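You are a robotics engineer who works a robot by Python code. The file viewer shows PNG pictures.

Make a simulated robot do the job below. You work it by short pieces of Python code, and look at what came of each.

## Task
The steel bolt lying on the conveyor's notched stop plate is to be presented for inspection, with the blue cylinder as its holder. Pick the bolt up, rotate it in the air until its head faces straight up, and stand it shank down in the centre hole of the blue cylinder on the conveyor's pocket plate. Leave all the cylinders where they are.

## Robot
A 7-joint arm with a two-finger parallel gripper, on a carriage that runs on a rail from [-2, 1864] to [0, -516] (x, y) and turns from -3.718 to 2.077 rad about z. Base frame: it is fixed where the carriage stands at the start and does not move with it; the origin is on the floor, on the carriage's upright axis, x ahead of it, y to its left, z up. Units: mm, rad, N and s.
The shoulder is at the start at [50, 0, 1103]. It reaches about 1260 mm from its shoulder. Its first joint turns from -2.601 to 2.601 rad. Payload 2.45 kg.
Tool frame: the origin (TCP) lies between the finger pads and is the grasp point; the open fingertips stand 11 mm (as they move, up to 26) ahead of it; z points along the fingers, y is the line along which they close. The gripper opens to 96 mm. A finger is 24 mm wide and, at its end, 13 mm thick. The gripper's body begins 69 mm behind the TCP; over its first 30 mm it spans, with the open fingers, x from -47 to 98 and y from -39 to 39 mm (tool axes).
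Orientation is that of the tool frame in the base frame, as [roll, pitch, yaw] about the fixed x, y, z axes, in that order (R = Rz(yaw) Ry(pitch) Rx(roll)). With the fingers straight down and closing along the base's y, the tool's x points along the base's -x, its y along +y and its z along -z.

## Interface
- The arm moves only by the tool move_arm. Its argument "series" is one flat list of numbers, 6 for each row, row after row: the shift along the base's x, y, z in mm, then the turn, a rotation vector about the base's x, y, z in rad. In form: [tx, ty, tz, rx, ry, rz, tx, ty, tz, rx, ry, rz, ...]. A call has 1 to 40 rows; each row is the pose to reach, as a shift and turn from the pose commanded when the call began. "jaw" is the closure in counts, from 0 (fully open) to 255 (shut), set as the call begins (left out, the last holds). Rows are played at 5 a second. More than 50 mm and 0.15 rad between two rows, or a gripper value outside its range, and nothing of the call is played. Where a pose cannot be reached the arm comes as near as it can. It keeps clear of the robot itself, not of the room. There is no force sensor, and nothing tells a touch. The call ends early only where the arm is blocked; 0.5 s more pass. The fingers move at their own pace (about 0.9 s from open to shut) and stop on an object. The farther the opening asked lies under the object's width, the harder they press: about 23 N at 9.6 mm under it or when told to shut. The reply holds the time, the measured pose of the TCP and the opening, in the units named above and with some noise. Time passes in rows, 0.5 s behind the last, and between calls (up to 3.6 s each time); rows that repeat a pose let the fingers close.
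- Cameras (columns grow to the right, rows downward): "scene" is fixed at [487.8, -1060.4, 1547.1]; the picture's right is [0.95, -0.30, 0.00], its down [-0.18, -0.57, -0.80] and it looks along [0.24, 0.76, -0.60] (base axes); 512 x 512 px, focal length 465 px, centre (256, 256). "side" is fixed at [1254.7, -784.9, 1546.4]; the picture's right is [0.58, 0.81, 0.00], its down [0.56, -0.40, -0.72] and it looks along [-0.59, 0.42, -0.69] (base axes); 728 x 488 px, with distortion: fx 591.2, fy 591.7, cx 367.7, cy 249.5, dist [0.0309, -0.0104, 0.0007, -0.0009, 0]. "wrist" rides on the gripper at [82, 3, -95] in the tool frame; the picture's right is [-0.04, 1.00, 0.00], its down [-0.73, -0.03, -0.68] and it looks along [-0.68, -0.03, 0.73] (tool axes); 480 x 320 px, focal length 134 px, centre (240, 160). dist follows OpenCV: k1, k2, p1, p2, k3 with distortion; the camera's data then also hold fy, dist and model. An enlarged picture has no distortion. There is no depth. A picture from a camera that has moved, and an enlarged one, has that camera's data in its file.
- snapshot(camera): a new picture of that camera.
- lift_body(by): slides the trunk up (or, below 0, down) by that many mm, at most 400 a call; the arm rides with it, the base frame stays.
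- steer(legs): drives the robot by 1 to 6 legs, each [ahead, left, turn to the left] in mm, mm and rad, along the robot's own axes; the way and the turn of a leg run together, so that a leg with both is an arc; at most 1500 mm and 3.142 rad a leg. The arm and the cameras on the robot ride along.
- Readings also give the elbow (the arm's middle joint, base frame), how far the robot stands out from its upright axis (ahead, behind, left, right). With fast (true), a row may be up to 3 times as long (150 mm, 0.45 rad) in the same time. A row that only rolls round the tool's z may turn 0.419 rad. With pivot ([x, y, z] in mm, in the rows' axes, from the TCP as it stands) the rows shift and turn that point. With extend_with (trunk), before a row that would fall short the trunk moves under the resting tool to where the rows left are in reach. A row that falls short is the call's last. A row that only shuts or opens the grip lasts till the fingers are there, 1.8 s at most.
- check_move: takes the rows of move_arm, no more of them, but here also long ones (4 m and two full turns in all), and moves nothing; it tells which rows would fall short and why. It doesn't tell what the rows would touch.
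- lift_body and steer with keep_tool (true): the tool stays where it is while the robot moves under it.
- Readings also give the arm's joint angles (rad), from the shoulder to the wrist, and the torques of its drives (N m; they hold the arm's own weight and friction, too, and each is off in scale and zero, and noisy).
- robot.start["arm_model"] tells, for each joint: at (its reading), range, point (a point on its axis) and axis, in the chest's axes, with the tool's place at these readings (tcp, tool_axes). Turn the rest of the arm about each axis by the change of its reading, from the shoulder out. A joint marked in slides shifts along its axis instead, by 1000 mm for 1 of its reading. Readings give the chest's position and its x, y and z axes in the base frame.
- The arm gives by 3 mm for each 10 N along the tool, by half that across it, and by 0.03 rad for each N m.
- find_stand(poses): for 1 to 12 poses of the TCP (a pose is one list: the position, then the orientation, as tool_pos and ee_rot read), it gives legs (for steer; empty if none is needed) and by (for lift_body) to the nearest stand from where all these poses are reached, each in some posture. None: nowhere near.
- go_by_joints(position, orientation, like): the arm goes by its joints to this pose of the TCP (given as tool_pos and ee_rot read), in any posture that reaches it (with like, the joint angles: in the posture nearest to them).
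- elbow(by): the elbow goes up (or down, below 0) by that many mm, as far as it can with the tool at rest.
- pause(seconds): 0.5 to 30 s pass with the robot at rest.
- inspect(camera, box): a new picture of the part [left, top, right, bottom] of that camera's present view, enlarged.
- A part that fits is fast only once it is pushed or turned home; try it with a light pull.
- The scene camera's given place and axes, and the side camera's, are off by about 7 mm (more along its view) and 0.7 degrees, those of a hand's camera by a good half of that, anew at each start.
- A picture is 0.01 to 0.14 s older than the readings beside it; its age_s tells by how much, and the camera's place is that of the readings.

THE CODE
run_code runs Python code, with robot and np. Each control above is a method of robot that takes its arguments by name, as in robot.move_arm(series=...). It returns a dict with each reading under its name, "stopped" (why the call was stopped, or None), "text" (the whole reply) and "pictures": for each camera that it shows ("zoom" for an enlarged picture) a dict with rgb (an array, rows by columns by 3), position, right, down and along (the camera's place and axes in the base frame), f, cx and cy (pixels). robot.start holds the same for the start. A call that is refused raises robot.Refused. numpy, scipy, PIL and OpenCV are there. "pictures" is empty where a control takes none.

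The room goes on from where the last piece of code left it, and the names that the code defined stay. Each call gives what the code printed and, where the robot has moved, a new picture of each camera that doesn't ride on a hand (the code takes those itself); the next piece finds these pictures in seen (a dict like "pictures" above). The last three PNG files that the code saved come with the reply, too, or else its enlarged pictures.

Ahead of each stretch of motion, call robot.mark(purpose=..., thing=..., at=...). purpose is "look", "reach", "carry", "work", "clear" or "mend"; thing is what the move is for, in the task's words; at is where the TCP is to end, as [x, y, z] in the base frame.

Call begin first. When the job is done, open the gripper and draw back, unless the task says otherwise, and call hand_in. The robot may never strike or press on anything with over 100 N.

Request:
begin()

```text
The code runs in /workdir/runs/start0.
t: 0.0
tool_pos: [355.5, -669.9, 1086.8]
ee_rot: [3.141, -0.001, 3.141]
width: 95.8
joint angles: [1.143, 1.836, 0.152, 0.152, 0.0, -1.836, -1.143]
joint torques: [1.87, 25.91, 10.12, 7.75, -0.08, -0.11, -0.09]
elbow: [315.2, -580.0, 1276.9]
trunk travel left (down, up): [-608.0, 102.0]
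robot x, y, heading: [-1.0, 0.2, 0.001]
stands out: [405.0, 218.0, 2074.0, 739.0]
chest position: [-0.2, 0.1, 1103.7]
chest axes: [[1.0, 0.0, 0.0], [0.0, 1.0, 0.0], [0.0, 0.0, 1.0]]
at 0 s; pictures: scene, side
```

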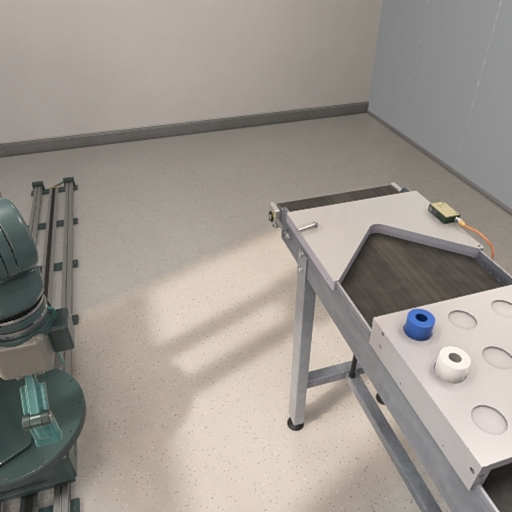

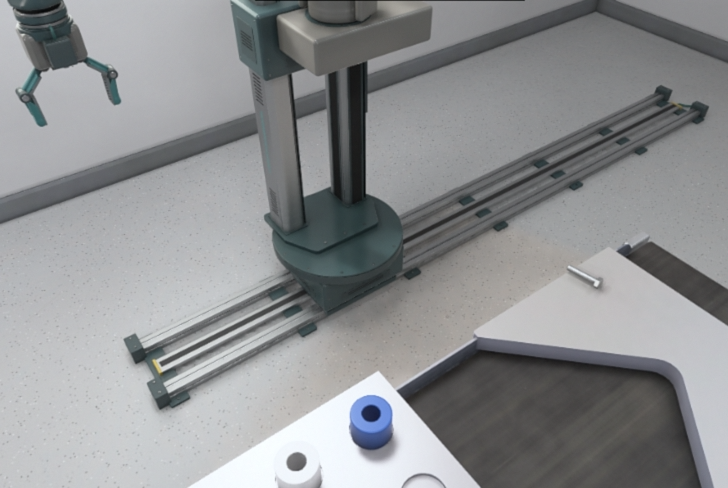

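```python
import json
from PIL import Image
print(robot.start.keys())
print(robot.start['arm_model'])
for k,v in robot.start['pictures'].items():
    print(k,{a:b for a,b in v.items() if a!='rgb'})
Z={}
Z['sc_b']=robot.inspect(camera='scene',box=[270,190,350,270])['pictures']
print(Z['sc_b'].keys())
for k,v in Z['sc_b'].items():
    print(k,{a:b for a,b in v.items() if a!='rgb'}, v['rgb'].shape)
Z['si_b']=robot.inspect(camera='side',box=[535,235,655,315])['pictures']
Z['si_c']=robot.inspect(camera='side',box=[312,382,432,462])['pictures']
```

```text
dict_keys(['stopped', 'text', 't', 'tool_pos', 'ee_rot', 'width', 'joint angles', 'joint torques', 'elbow', 'trunk travel left (down, up)', 'robot x, y, heading', 'stands out', 'chest position', 'chest axes', 'pictures', 'arm_model'])
{'at': [1.14267, 1.83591, 0.15132, 0.15132, -0.00017, -1.83591, -1.14284], 'range': [[-2.56563, 2.56563], [0.66323, 2.40855], [0.0, 0.29671], [0.0, 0.29671], [-2.86234, 2.86234], [-2.00713, 2.00713], [-3.00197, 3.00197]], 'point': [[50.0, 0.0, -130.0], [50.0, 0.0, 0.0], [246.8, -431.4, 128.7], [315.4, -581.8, 173.6], [315.4, -581.8, 173.6], [355.5, -669.6, 199.8], [355.5, -669.6, 134.8]], 'axis': [[0.0, 0.0, -1.0], [-0.9098, -0.4151, 0.0], [0.4006, -0.878, 0.262], [0.4006, -0.878, 0.262], [0.4006, -0.878, 0.262], [-0.9098, -0.4151, 0.0001], [-0.0001, -0.0001, -1.0]], 'slides': [False, False, True, True, False, False, False], 'tcp': [355.5, -669.6, -16.8], 'tool_axes': [[-1.0, 0.0, 0.0001], [0.0, 1.0, -0.0001], [-0.0001, -0.0001, -1.0]]}
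scene {'position': array([  487.8, -1060.4,  1547.1]), 'right': array([ 0.9544, -0.2985,  0.    ]), 'down': array([-0.1798, -0.5748, -0.7983]), 'along': array([ 0.2383,  0.7619, -0.6023]), 'f': 465.3, 'cx': 256.0, 'cy': 256.0, 'age_s': 0.073}
wrist {'position': array([ 273.2, -665.9, 1180.8]), 'right': array([ 0.0411,  0.9992, -0.0018]), 'down': array([ 0.7332, -0.029 ,  0.6794]), 'along': array([ 0.6788, -0.0292, -0.7338]), 'f': 134.3, 'cx': 240.0, 'cy': 160.0, 'age_s': 0.045}
side {'position': array([1254.7, -784.9, 1546.4]), 'right': array([0.5829, 0.8125, 0.    ]), 'down': array([ 0.5603, -0.4019, -0.7242]), 'along': array([-0.5885,  0.4222, -0.6895]), 'f': 591.2, 'cx': 367.7, 'cy': 249.5, 'fy': 591.7, 'dist': array([ 0.0309, -0.0104,  0.0007, -0.0009,  0.    ]), 'model': 'radial', 'age_s': 0.102}
dict_keys(['zoom'])
zoom {'position': array([  487.8, -1060.4,  1547.1]), 'right': array([ 0.9544, -0.2985,  0.    ]), 'down': array([-0.1798, -0.5748, -0.7983]), 'along': array([ 0.2383,  0.7619, -0.6023]), 'f': 2977.7, 'cx': -89.6, 'cy': 422.4, 'age_s': 0.073} (512, 512, 3)
at 0 s; pictures: 002_zoom.png, 003_zoom.png, 004_zoom.png
```

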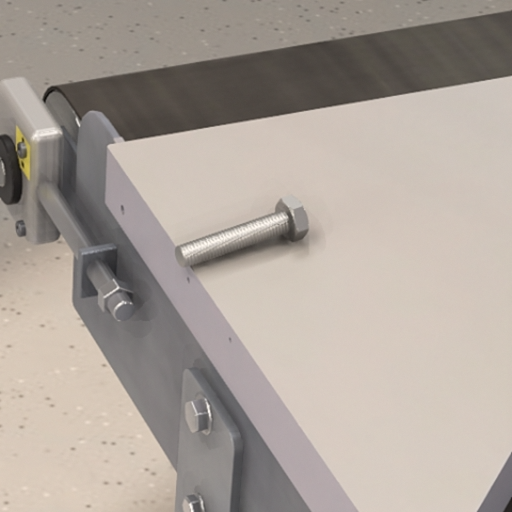

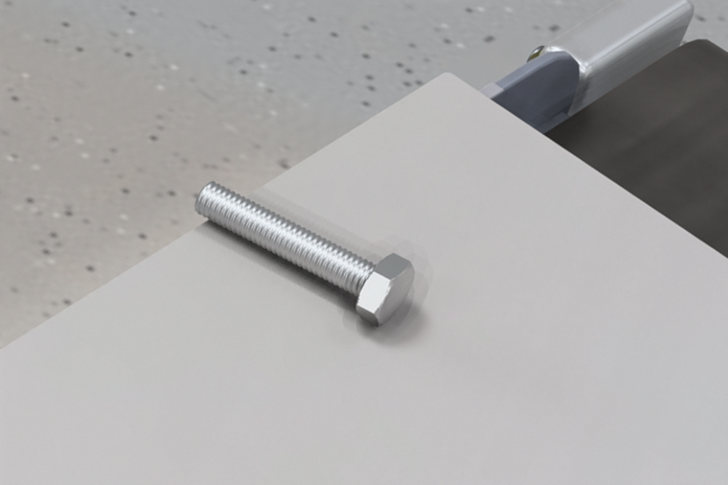

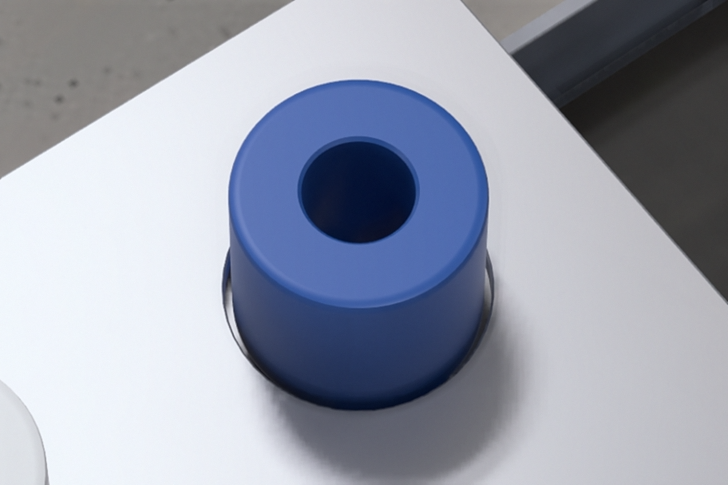

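```python
Z['sc_c']=robot.inspect(camera='scene',box=[380,285,460,365])['pictures']
Z['si_g']=robot.inspect(camera='side',box=[0,20,180,140])['pictures']
Z['w0']=robot.snapshot(camera='wrist')['pictures']
for n in Z:
  for k,v in Z[n].items():
    print(n,k,{a:b for a,b in v.items() if a!='rgb'}, v['rgb'].shape)
Image.fromarray(Z['w0']['wrist']['rgb']).resize((960,640),Image.LANCZOS).save('w0.png')
Image.fromarray(Z['sc_c']['zoom']['rgb']).save('sc_c.png')
Image.fromarray(Z['si_g']['zoom']['rgb']).save('si_g.png')
```

```text
sc_b zoom {'position': array([  487.8, -1060.4,  1547.1]), 'right': array([ 0.9544, -0.2985,  0.    ]), 'down': array([-0.1798, -0.5748, -0.7983]), 'along': array([ 0.2383,  0.7619, -0.6023]), 'f': 2977.7, 'cx': -89.6, 'cy': 422.4, 'age_s': 0.073} (512, 512, 3)
si_b zoom {'position': array([1254.7, -784.9, 1546.4]), 'right': array([0.5829, 0.8125, 0.    ]), 'down': array([ 0.5603, -0.4019, -0.7242]), 'along': array([-0.5885,  0.4222, -0.6895]), 'f': 3597.1, 'cx': -1013.5, 'cy': 88.3, 'age_s': 0.102} (485, 728, 3)
si_c zoom {'position': array([1254.7, -784.9, 1546.4]), 'right': array([0.5829, 0.8125, 0.    ]), 'down': array([ 0.5603, -0.4019, -0.7242]), 'along': array([-0.5885,  0.4222, -0.6895]), 'f': 3594.7, 'cx': 337.6, 'cy': -801.5, 'age_s': 0.102} (485, 728, 3)
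sc_c zoom {'position': array([  487.8, -1060.4,  1547.1]), 'right': array([ 0.9544, -0.2985,  0.    ]), 'down': array([-0.1798, -0.5748, -0.7983]), 'along': array([ 0.2383,  0.7619, -0.6023]), 'f': 2977.7, 'cx': -793.6, 'cy': -185.6, 'age_s': 0.073} (512, 512, 3)
si_g zoom {'position': array([1254.7, -784.9, 1546.4]), 'right': array([0.5829, 0.8125, 0.    ]), 'down': array([ 0.5603, -0.4019, -0.7242]), 'along': array([-0.5885,  0.4222, -0.6895]), 'f': 2401.4, 'cx': 1479.8, 'cy': 925.1, 'age_s': 0.102} (485, 728, 3)
w0 wrist {'position': array([ 273.2, -665.9, 1180.8]), 'right': array([ 0.0411,  0.9992, -0.0018]), 'down': array([ 0.7332, -0.029 ,  0.6794]), 'along': array([ 0.6788, -0.0292, -0.7338]), 'f': 134.3, 'cx': 240.0, 'cy': 160.0, 'age_s': 0.045} (320, 480, 3)
at 0 s; pictures: w0.png, sc_c.png, si_g.png
```

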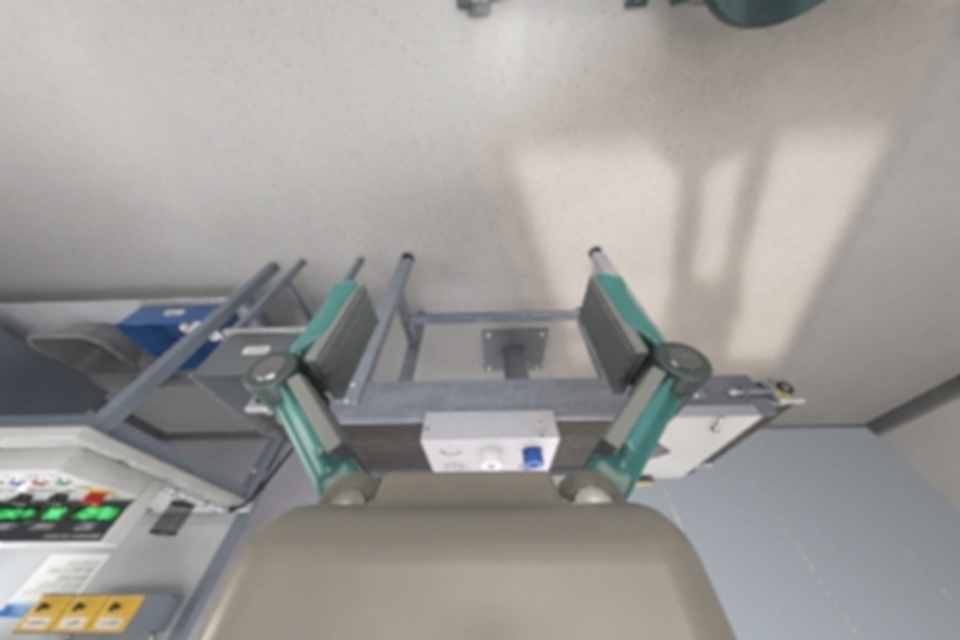

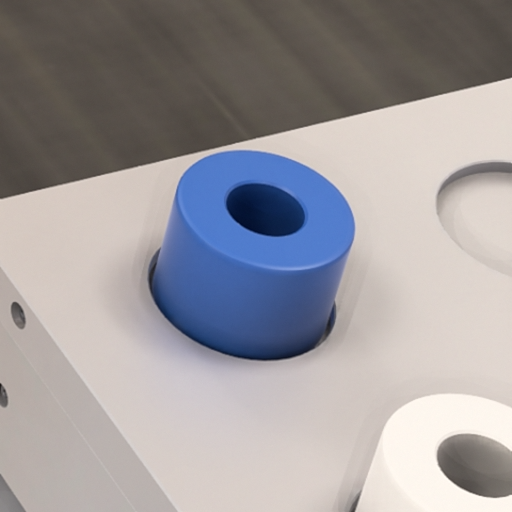

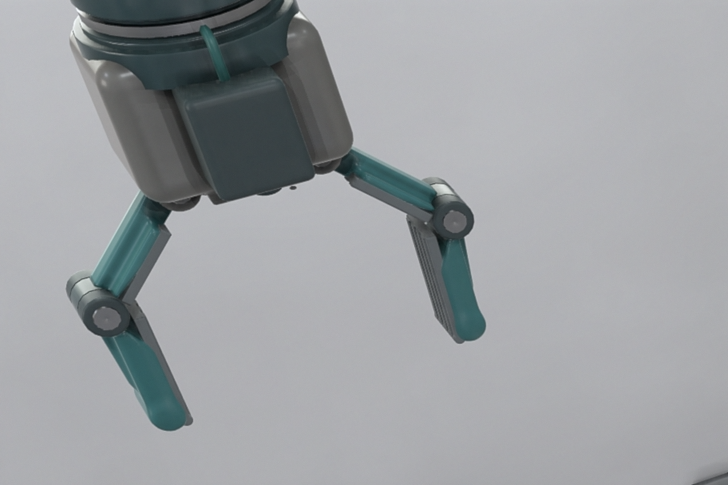

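```python
np.set_printoptions(precision=2,suppress=True)
from scipy.spatial.transform import Rotation as Rot
def ray(c,u,v):
    d=c['along']+c['right']*(u-c['cx'])/c['f']+c['down']*(v-c['cy'])/c.get('fy',c['f'])
    return np.array(c['position'],float),d/np.linalg.norm(d)
def proj(c,P):
    P=np.array(P,float)-c['position']
    z=P@c['along']
    return np.stack([c['cx']+c['f']*(P@c['right'])/z, c['cy']+c.get('fy',c['f'])*(P@c['down'])/z],-1)
def tri(*rs):
    A=np.zeros((3,3));b=np.zeros(3)
    for o,d in rs:
        M=np.eye(3)-np.outer(d,d);A+=M;b+=M@o
    P=np.linalg.solve(A,b)
    return P,[np.linalg.norm(np.cross(P-o,d)) for o,d in rs]
def atz(r,z):
    o,d=r;return o+d*(z-o[2])/d[2]
z=lambda n:Z[n]['zoom']
print('cyl top',tri(ray(z('sc_c'),265.5,209),ray(z('si_c'),358.5,190)))
print('tip',tri(ray(z('sc_b'),184,256),ray(z('si_b'),205,198)))
print('head',tri(ray(z('sc_b'),293,219),ray(z('si_b'),386,289)))
print('corner',tri(ray(z('sc_b'),108,146),ray(z('si_b'),446,71)))
print(proj(z('si_g'),[355.5,-669.9,1086.8]),proj(z('si_g'),[355.5,-669.9-48,1086.8-11]),proj(z('si_g'),[355.5,-669.9+48,1086.8-11]))
Z['sc_p']=robot.inspect(camera='scene',box=[320,200,512,392])['pictures']
Z['si_p']=robot.inspect(camera='side',box=[340,230,728,488])['pictures']
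Z['sc_q']=robot.inspect(camera='scene',box=[350,340,512,502])['pictures']
```

```text
cyl top (array([ 960.96, -567.91,  942.14]), [np.float64(2.2111669818987125), np.float64(2.211166981898531)])
tip (array([ 896.92, -129.02,  867.55]), [np.float64(1.654299285357771), np.float64(1.6542992853577396)])
head (array([ 948.2 , -120.73,  870.89]), [np.float64(1.2033726911950355), np.float64(1.2033726911946017)])
corner (array([900.2 , -31.33, 862.27]), [np.float64(1.2789448421822254), np.float64(1.2789448421823377)])
[323.68 342.09] [200.86 407.92] [460.11 330.21]
at 0 s; pictures: 008_zoom.png, 009_zoom.png, 010_zoom.png
```

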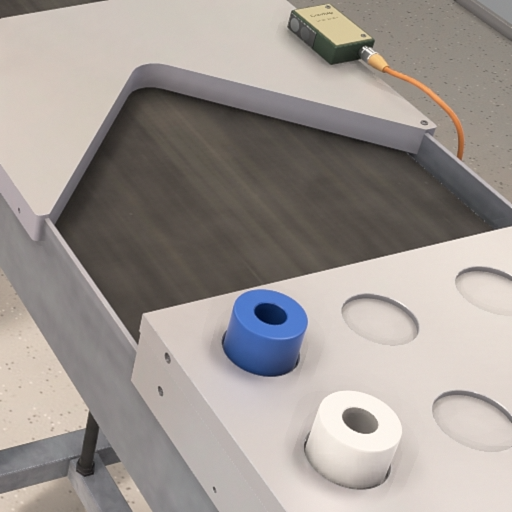

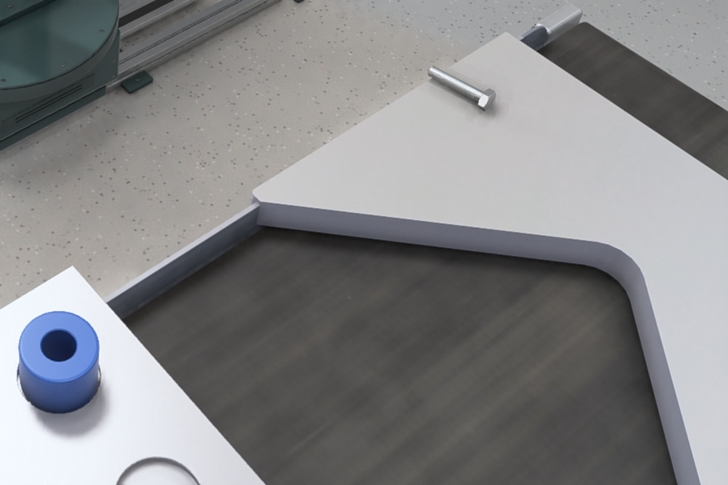

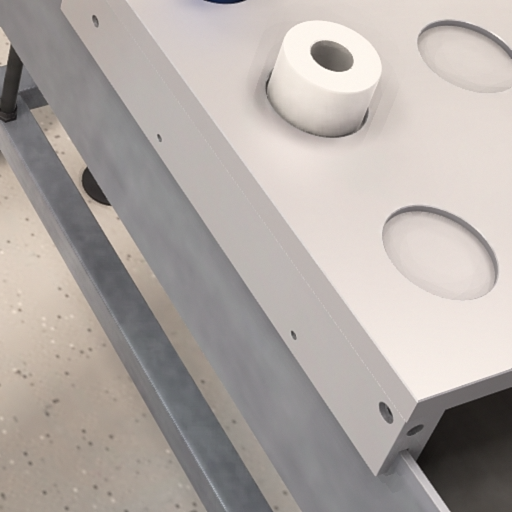

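```python
def up(img,box,s,gam=1.0):
    im=Image.fromarray(img).crop(box); im=im.resize((im.width*s,im.height*s),Image.BICUBIC)
    a=np.asarray(im)/255.
    return Image.fromarray((a**gam*255).astype(np.uint8))
up(z('si_b')['rgb'],(180,160,440,340),4).save('a.png')
up(z('sc_b')['rgb'],(160,180,330,290),6).save('b.png')
Z['si_w']=robot.inspect(camera='side',box=[260,392,404,488])['pictures']
up(z('si_w')['rgb'],(0,0,728,485),2,0.5).save('c.png')
```

```text
at 0 s; pictures: a.png, b.png, c.png
```

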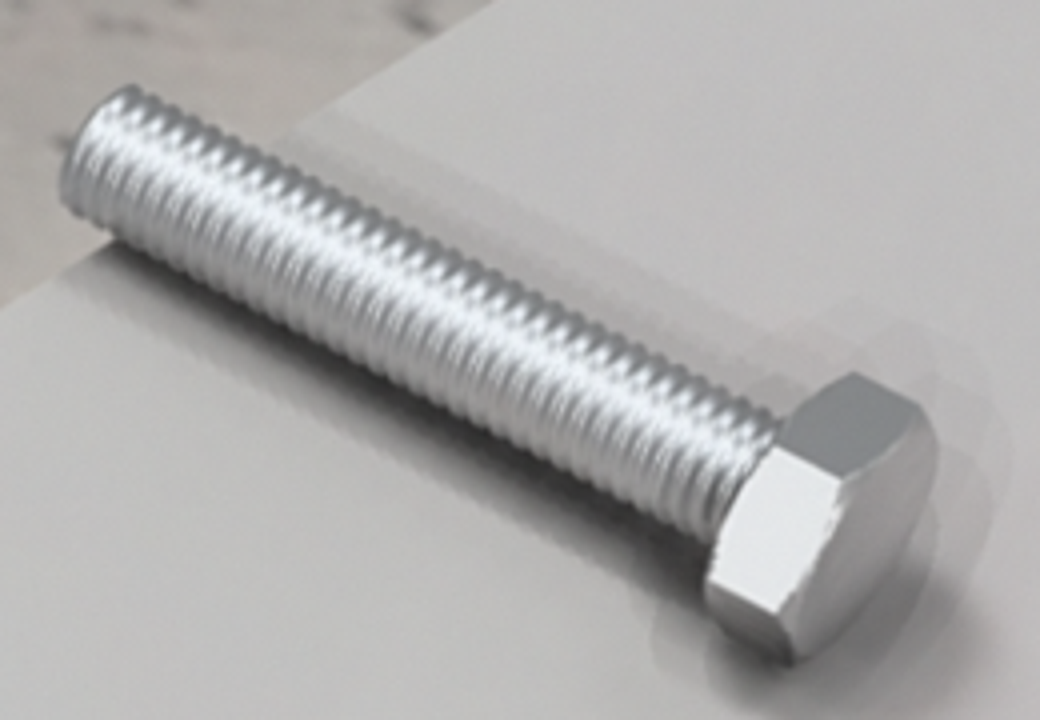

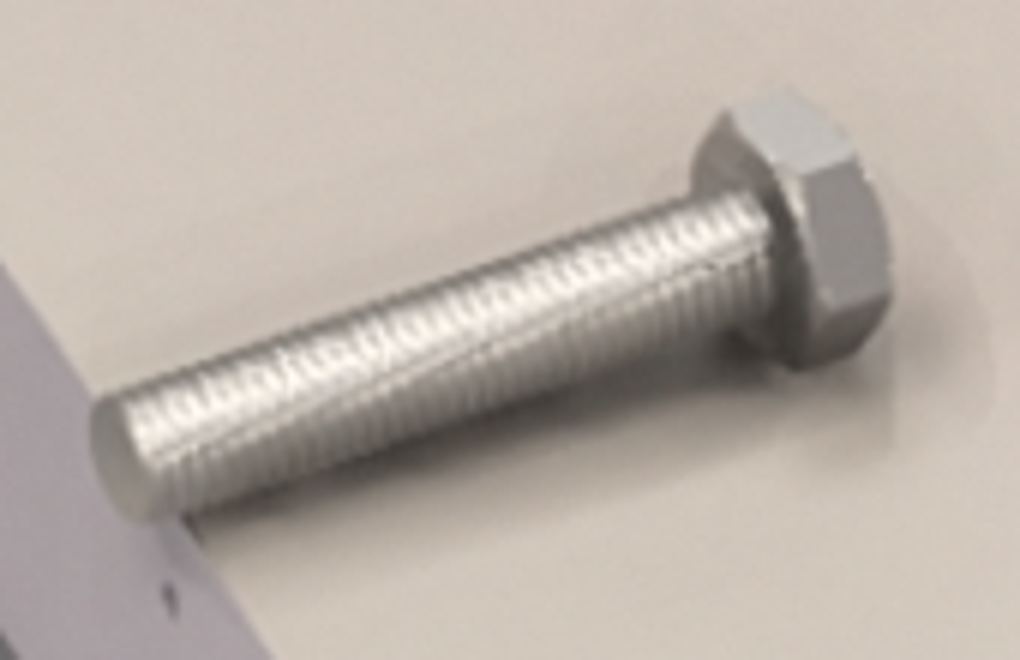

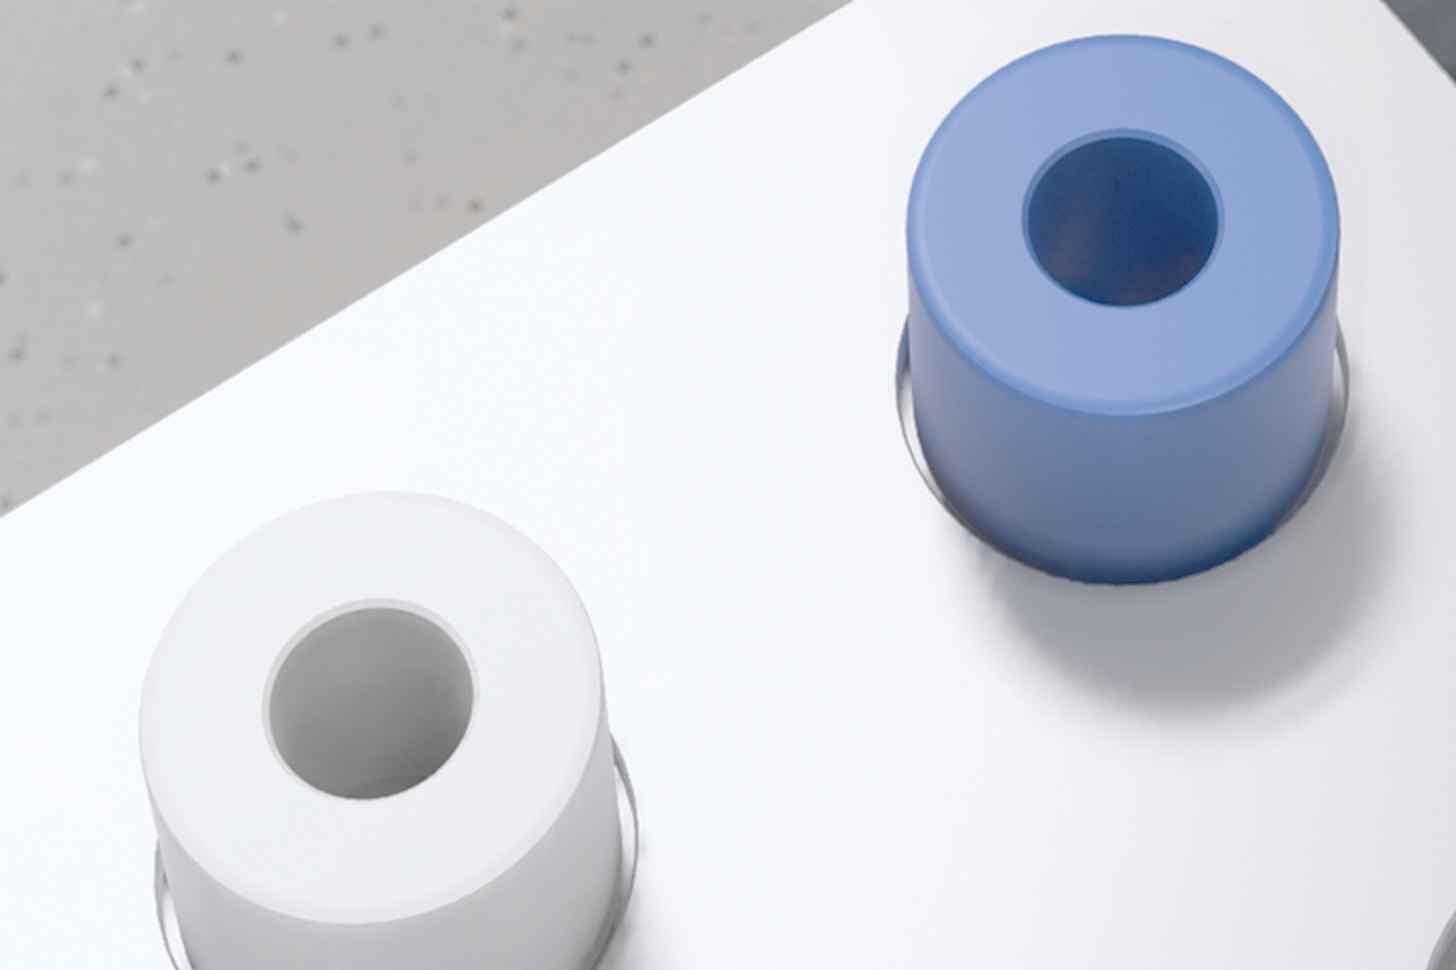

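```python
from PIL import ImageDraw
c=z('si_w')
def P2(u,v,zz): return atz(ray(c,u/2,v/2),zz)
H=942
print('blue outer',np.linalg.norm(P2(906,225,H-1)-P2(1340,225,H-1)),'hole',np.linalg.norm(P2(1028,220,H-1)-P2(1218,220,H-1)), P2(1123,217,H))
cb=P2(1123,217,H); cw=P2(371,699,H); print(cw)
im=up(c['rgb'],(0,0,728,485),2,0.5); d=ImageDraw.Draw(im)
def circ(d,c,C,r,col,s=2,off=(0,0)):
    t=np.linspace(0,2*np.pi,90)
    p=(proj(c,np.array(C)+np.stack([r*np.cos(t),r*np.sin(t),0*t],1))-off)*s
    for q in p: d.ellipse([q[0]-.8,q[1]-.8,q[0]+.8,q[1]+.8],fill=col)
for C in (cb,cw):
    circ(d,c,C-[0,0,1],25,'red');circ(d,c,C-[0,0,1],11,'red');circ(d,c,C-[0,0,39],11,'green');circ(d,c,C-[0,0,35],27.5,'orange')
im.save('c.png')
# bolt pts
A=lambda u,v: ray(z('si_b'),180+u/4,160+v/4)
B=lambda u,v: ray(z('sc_b'),160+u/6,180+v/6)
for n,a,b in [('top near under',(776,447),(803,176)),('top near head',(842,481),(856,160)),('top far under',(856,373),(729,108)),('top far head',(921,408),(785,90)),('near corner under',(708,581),(832,306)),('near corner head',(778,615),(890,290)),('tip',(100,150),(124,460))]:
    print(n,tri(A(*a),B(*b)))
Z['sc_w']=robot.inspect(camera='scene',box=[415,330,500,415])['pictures']
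c2=z('sc_w'); print('white',tri(ray(c,371/2,699/2),ray(c2,*((np.array([455.2,357.6])-[415,330])*512/85))))
up(c2['rgb'],(0,0,512,512),2).save('b.png')
```

```text
blue outer 49.25070988051295 hole 21.576015895525394 [ 961.99 -569.98  942.  ]
[ 962.07 -668.85  942.  ]
top near under (array([ 945.91, -125.69,  878.83]), [np.float64(1.5063490940087518), np.float64(1.5063490940086381)])
top near head (array([ 950.28, -124.64,  878.7 ]), [np.float64(1.448213620748881), np.float64(1.4482136207488205)])
top far under (array([ 944.56, -116.01,  878.66]), [np.float64(1.5208273185113617), np.float64(1.520827318511382)])
top far head (array([ 949.05, -115.26,  878.79]), [np.float64(1.5365536822791759), np.float64(1.536553682278933)])
near corner under (array([ 947.01, -130.14,  870.44]), [np.float64(1.8191788250820422), np.float64(1.8191788250819045)])
near corner head (array([ 951.66, -129.15,  870.43]), [np.float64(1.6226061453572638), np.float64(1.6226061453572342)])
tip (array([ 896.12, -127.62,  866.38]), [np.float64(1.749697710381322), np.float64(1.7496977103813436)])
white (array([ 961.15, -666.8 ,  942.32]), [np.float64(2.2270416175035526), np.float64(2.2270416175034837)])
at 0 s; pictures: c.png, b.png
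```

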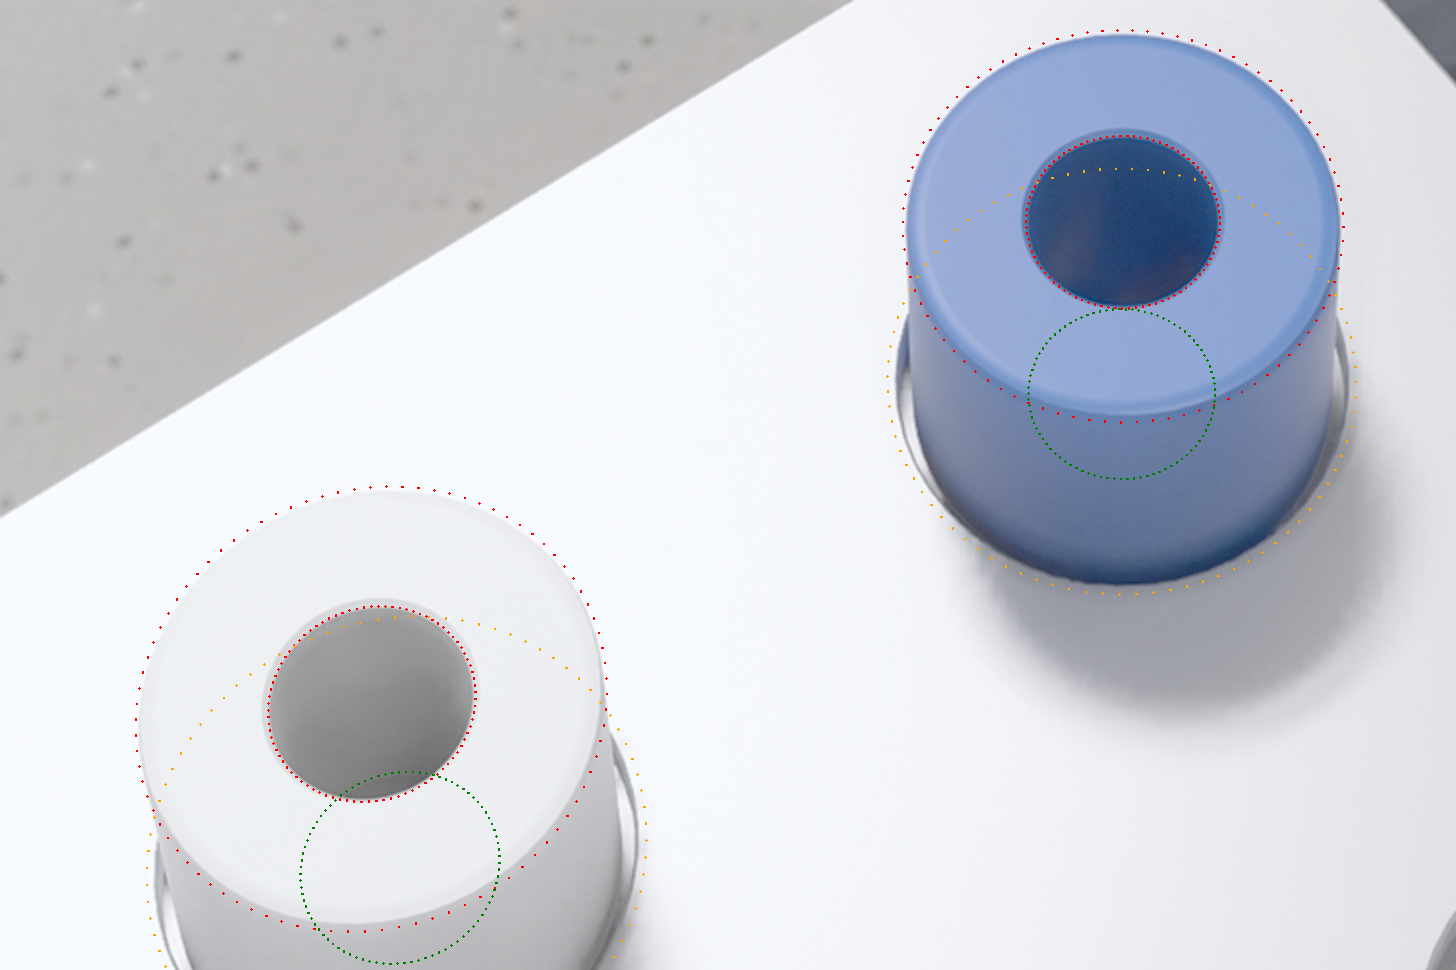

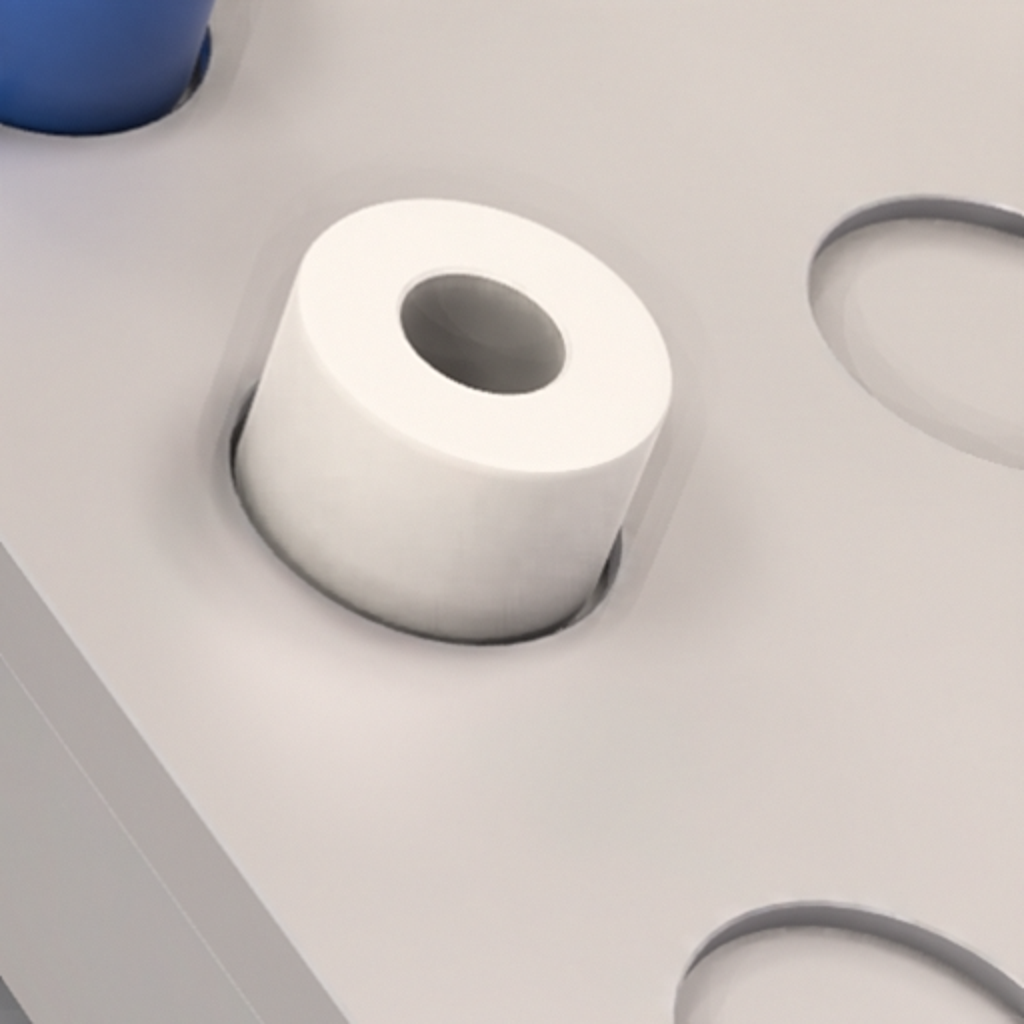

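```python
R0=Rot.from_matrix(np.diag([-1.,1,-1]))
cmd={'p':np.array([355.5,-669.8,1086.8]),'R':R0}
def rows_for(poses):
    out=[]
    for p,R in poses:
        out+=list(np.array(p)-cmd['p'])+list((R*cmd['R'].inv()).as_rotvec())
    return [float(x) for x in out]
def steps(poses):
    P=[(cmd['p'],cmd['R'])]+list(poses)
    return max(np.linalg.norm(a[0]-b[0]) for a,b in zip(P,P[1:])),max((a[1]*b[1].inv()).magnitude() for a,b in zip(P,P[1:]))
LOG=[]
def go(poses,jaw=None):
    kw={} if jaw is None else {'jaw':jaw}
    r=robot.move_arm(series=rows_for(poses),**kw)
    print(r['text'])
    if r['stopped'] is None:
        cmd['p']=np.array(poses[-1][0],float);cmd['R']=poses[-1][1]
    LOG.append(r)
    return r
def bez(C,s):
    C=[np.array(c,float) for c in C]
    while len(C)>1: C=[a*(1-s)+b*s for a,b in zip(C,C[1:])]
    return C[0]
def ease(n):
    t=np.arange(1,n+1)/n
    return 0.5-0.5*np.cos(np.pi*t)
def curve(C,n):
    s=np.linspace(0,1,400);P=np.array([bez(C,x) for x in s])
    L=np.r_[0,np.cumsum(np.linalg.norm(np.diff(P,axis=0),axis=1))];L/=L[-1]
    return [(bez(C,np.interp(e,L,s)),e) for e in ease(n)]
def slerp(Ra,Rb,s): return Rot.from_rotvec((Rb*Ra.inv()).as_rotvec()*s)*Ra
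yaw=np.radians(8)
Rg=Rot.from_euler('z',yaw)*R0
Rp=Rot.from_euler('z',yaw)*Rot.from_euler('y',np.radians(-85.5))*R0
print(Rp.as_matrix())
pre=np.array([952,-120,935.])
test=[(pre,Rg),(pre-[0,0,46],Rg),(pre+[0,0,30],Rg)]
for s in (.25,.5,.75,1): test.append((np.array([952-12*s,-120-450*s,980+50*s]),slerp(Rg,Rp,s)))
test.append((np.array([941,-570,960.]),Rp))
print(robot.check_move(series=rows_for(test))['text'])
```

```text
[[-0.08 -0.14  0.99]
 [-0.01  0.99  0.14]
 [-1.    0.   -0.08]]
every row is in reach
at 0 s; pictures: scene, side
```

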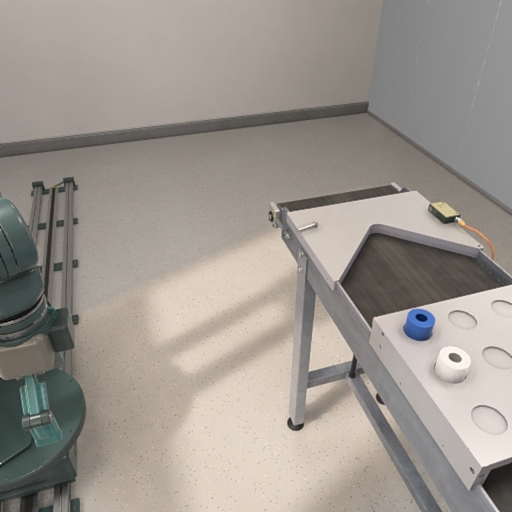

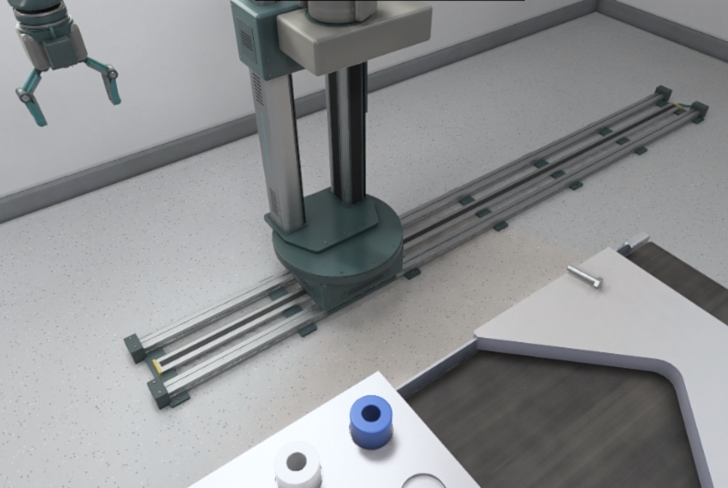

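```python
path=[(p,slerp(R0,Rg,e)) for p,e in curve([cmd['p'],[620,-400,1090],[940,-130,1060],pre],28)]
print(steps(path))
robot.mark(purpose='reach',thing='steel bolt',at=[952,-120,889])
r=go(path,jaw=140)
Z['g1_si']=robot.inspect(camera='side',box=[515,190,680,300])['pictures']
Z['g1_sc']=robot.inspect(camera='scene',box=[270,155,360,245])['pictures']
w=robot.snapshot(camera='wrist');Z['g1_w']=w['pictures'];print(w['text'])
up(z('g1_si')['rgb'],(0,0,728,485),2).save('a.png')
up(z('g1_sc')['rgb'],(0,0,512,512),2).save('b.png')
up(Z['g1_w']['wrist']['rgb'],(0,0,480,320),3).save('c.png')
```

```text
(np.float64(47.85488880992019), 0.007816595013092936)
t: 6.0
tool_pos: [951.7, -120.4, 935.0]
ee_rot: [3.14, -0.001, -3.006]
width: 43.4
joint angles: [0.133, 1.623, 0.225, 0.225, 0.0, -1.625, -0.269]
joint torques: [1.95, 31.8, 2.22, 1.37, 0.13, -0.1, -0.07]
elbow: [853.6, -106.9, 1145.3]
joints allow a turn about the tool's z of: [3.142, -2.618]
trunk travel left (down, up): [-608.0, 102.0]
robot x, y, heading: [-1.0, 0.2, 0.001]
stands out: [1001.0, 218.0, 2074.0, 726.0]
chest position: [-0.2, 0.1, 1103.7]
chest axes: [[1.0, 0.0, 0.0], [0.0, 1.0, 0.0], [0.0, 0.0, 1.0]]
taken
at 6 s; pictures: scene, side, a.png, b.png, c.png
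```

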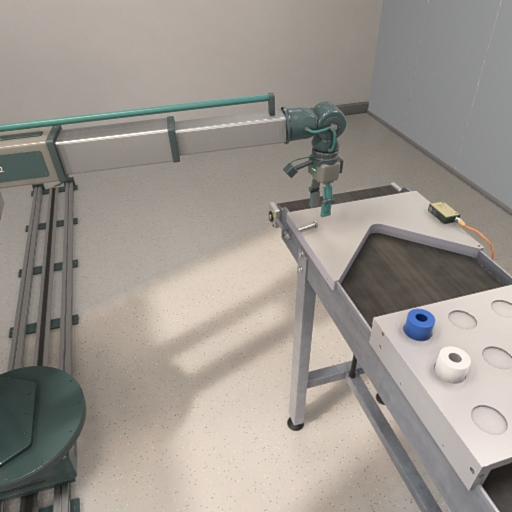

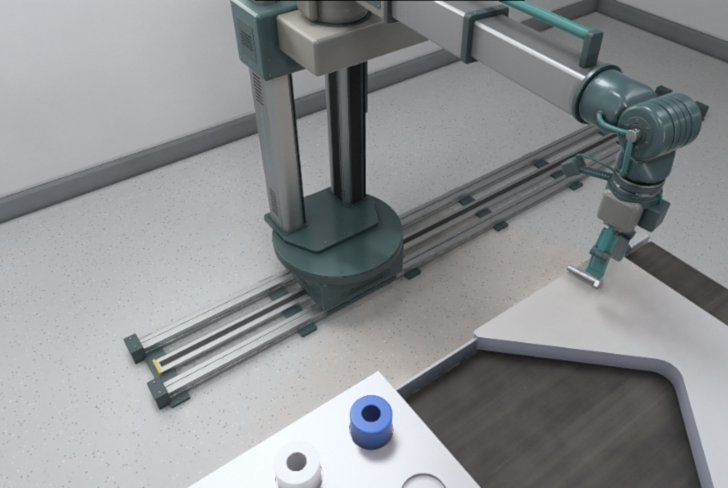

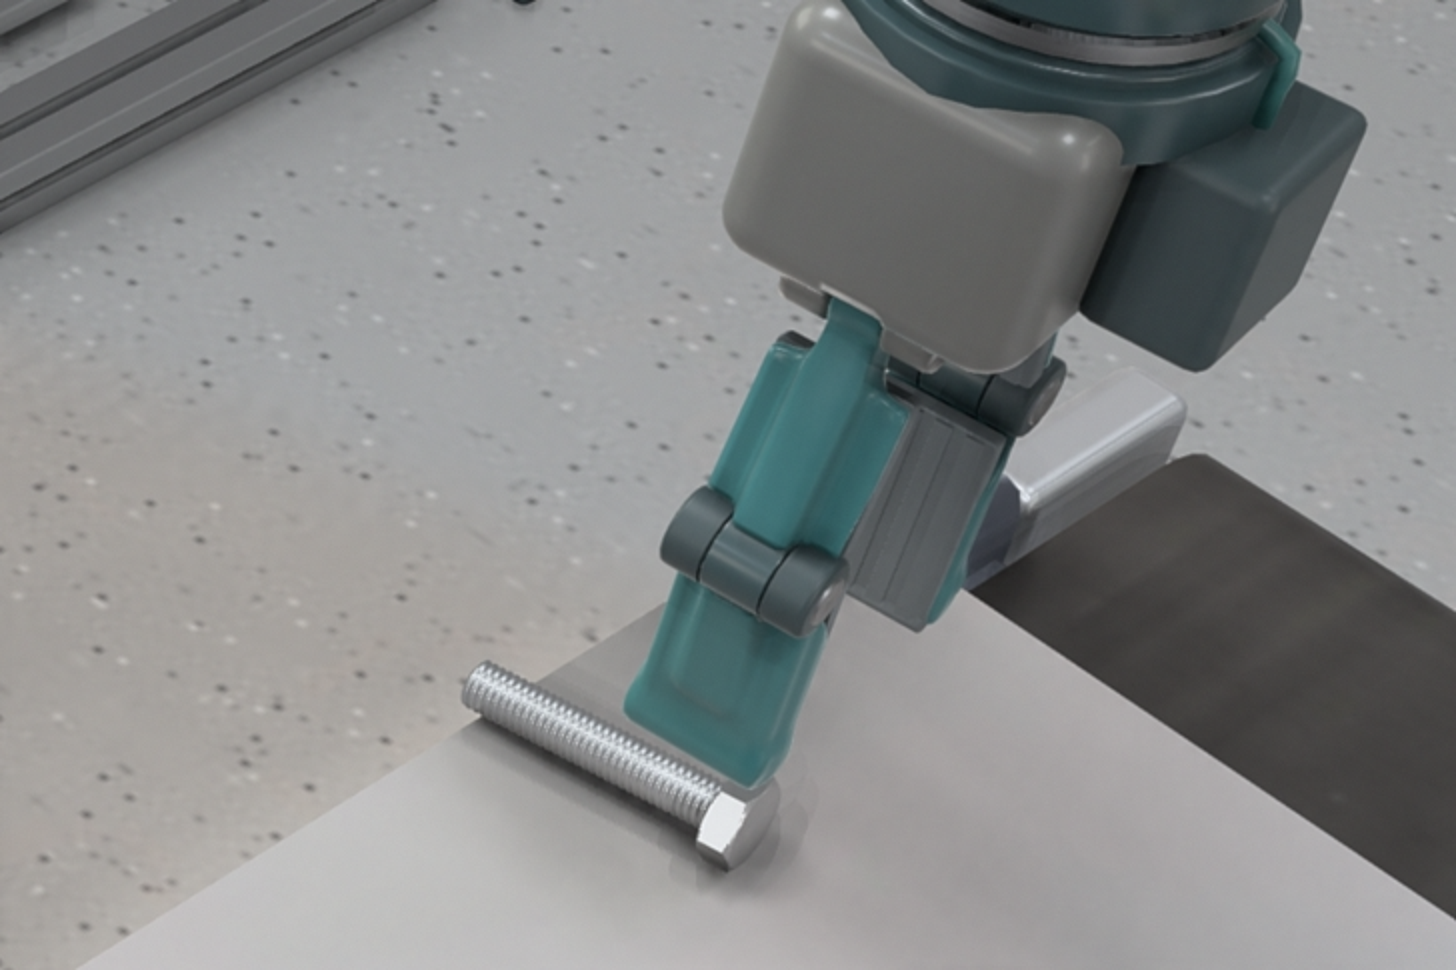

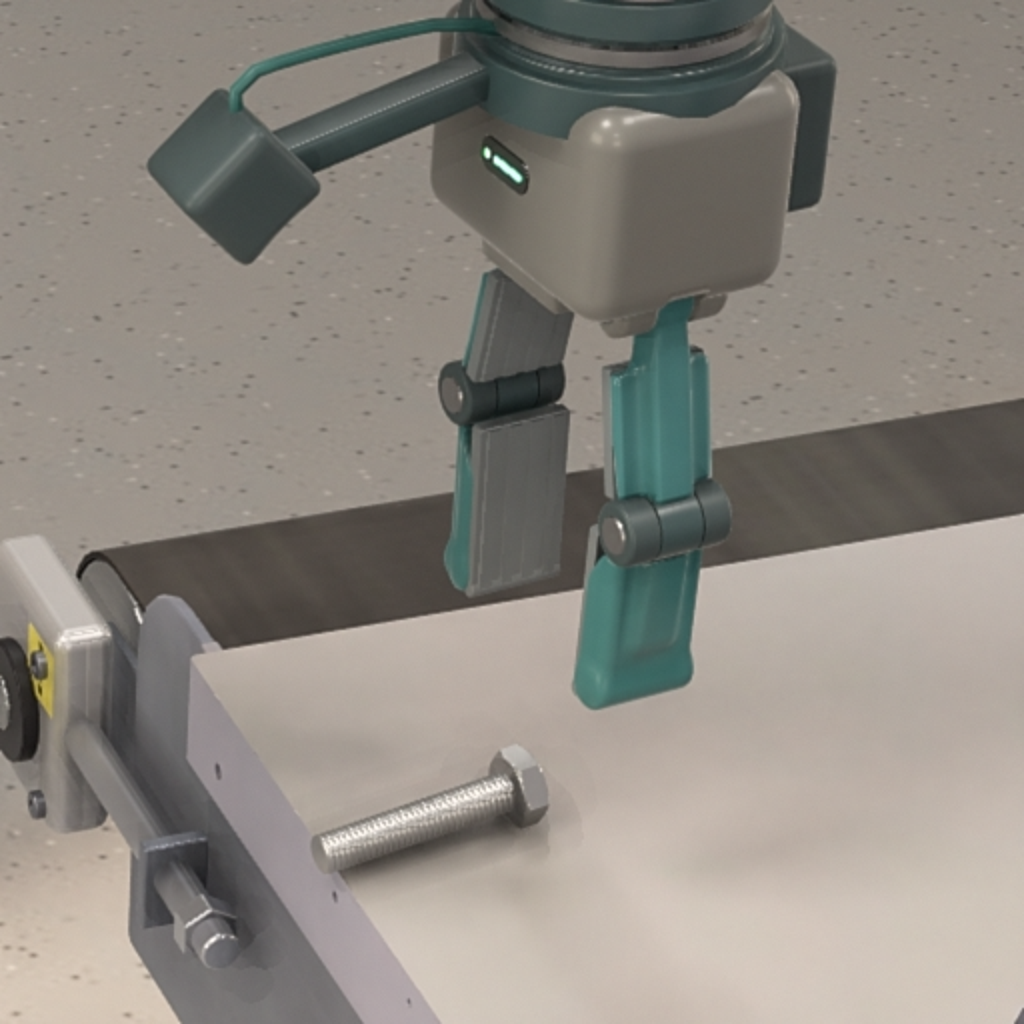

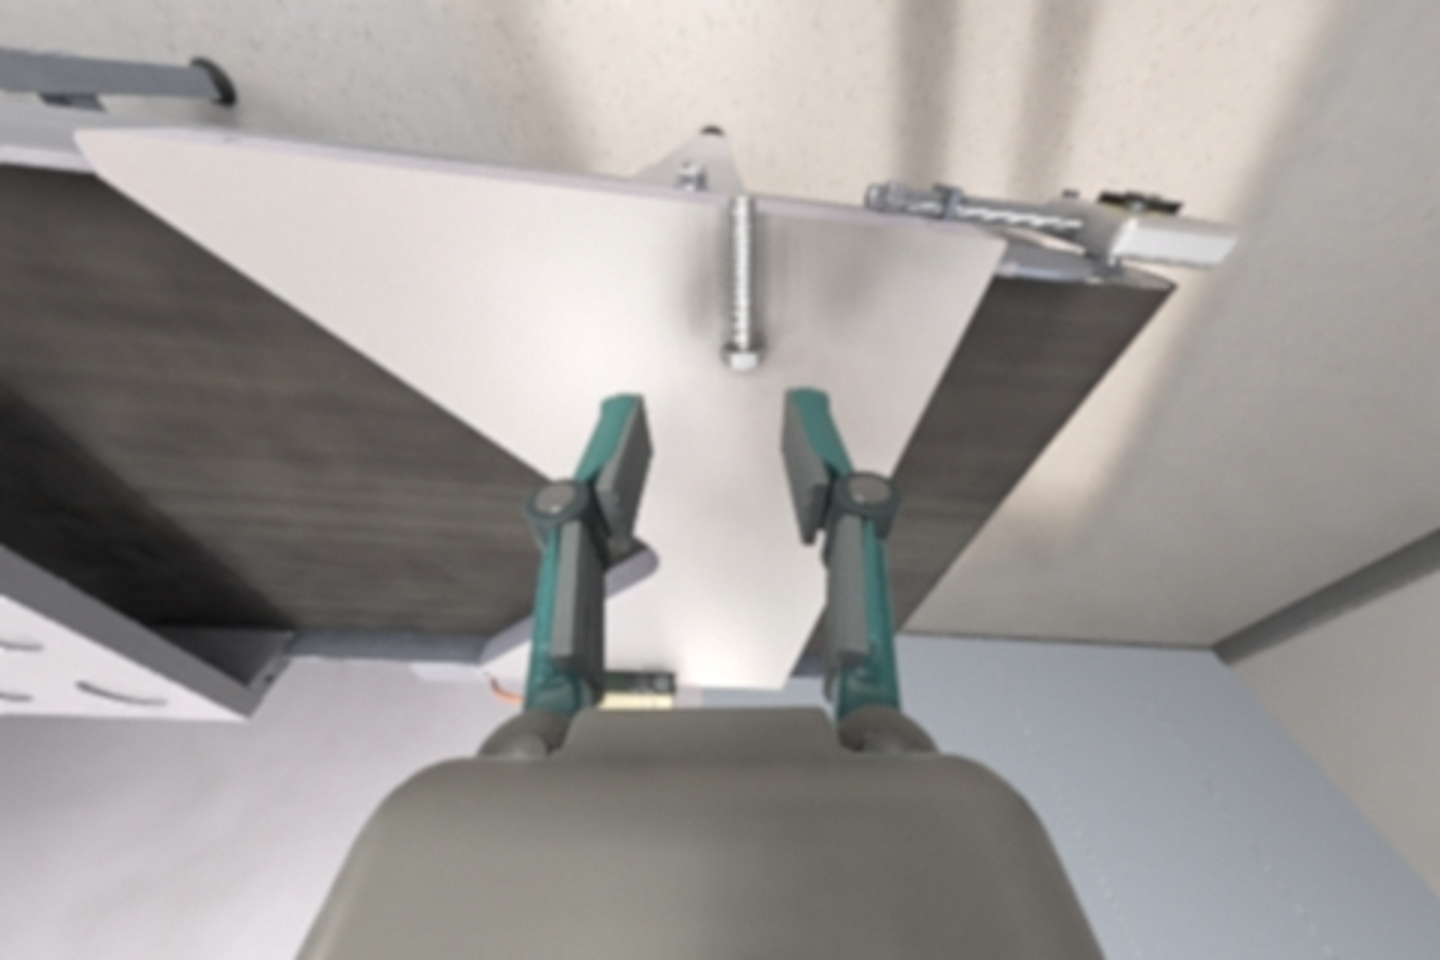

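```python
def pose(r): return np.array(r['tool_pos'],float),Rot.from_euler('xyz',r['ee_rot'])
p,R=pose(r)
A=lambda u,v: ray(z('g1_si'),u/2,v/2)
B=lambda u,v: ray(z('g1_sc'),u/2,v/2)
for n,a,b in [('pad bottom +x',(921,631),(560,574)),('pad top +x',(1004,437),(569,409))]:
    P,e=tri(A(*a),B(*b));print(n,P,e,R.inv().apply(P-p))
up(z('g1_si')['rgb'],(400,170,540,330),6).save('a.png')
up(z('g1_sc')['rgb'],(210,170,380,370),5).save('b.png')
Z['g1_wz']=robot.inspect(camera='wrist',box=[170,55,320,195])['pictures']
c=z('g1_wz');print({a:b for a,b in c.items() if a!='rgb'},c['rgb'].shape)
up(c['rgb'],(0,0,c['rgb'].shape[1],c['rgb'].shape[0]),3).save('c.png')
```

```text
pad bottom +x [ 959.7  -107.15  918.7 ] [np.float64(1.1924349817987079), np.float64(1.19243498179856)] [-9.73 12.02 16.31]
pad top +x [ 959.02 -104.53  961.03] [np.float64(0.5963860398030042), np.float64(0.5963860398027997)] [ -9.38  14.78 -26.01]
{'position': array([ 871. , -128. , 1029.1]), 'right': array([-0.1,  1. ,  0. ]), 'down': array([0.73, 0.07, 0.68]), 'along': array([ 0.67,  0.07, -0.74]), 'f': 307.0, 'cx': 228.6, 'cy': 240.0, 'age_s': 0.04} (320, 480, 3)
at 6 s; pictures: a.png, b.png, c.png
```

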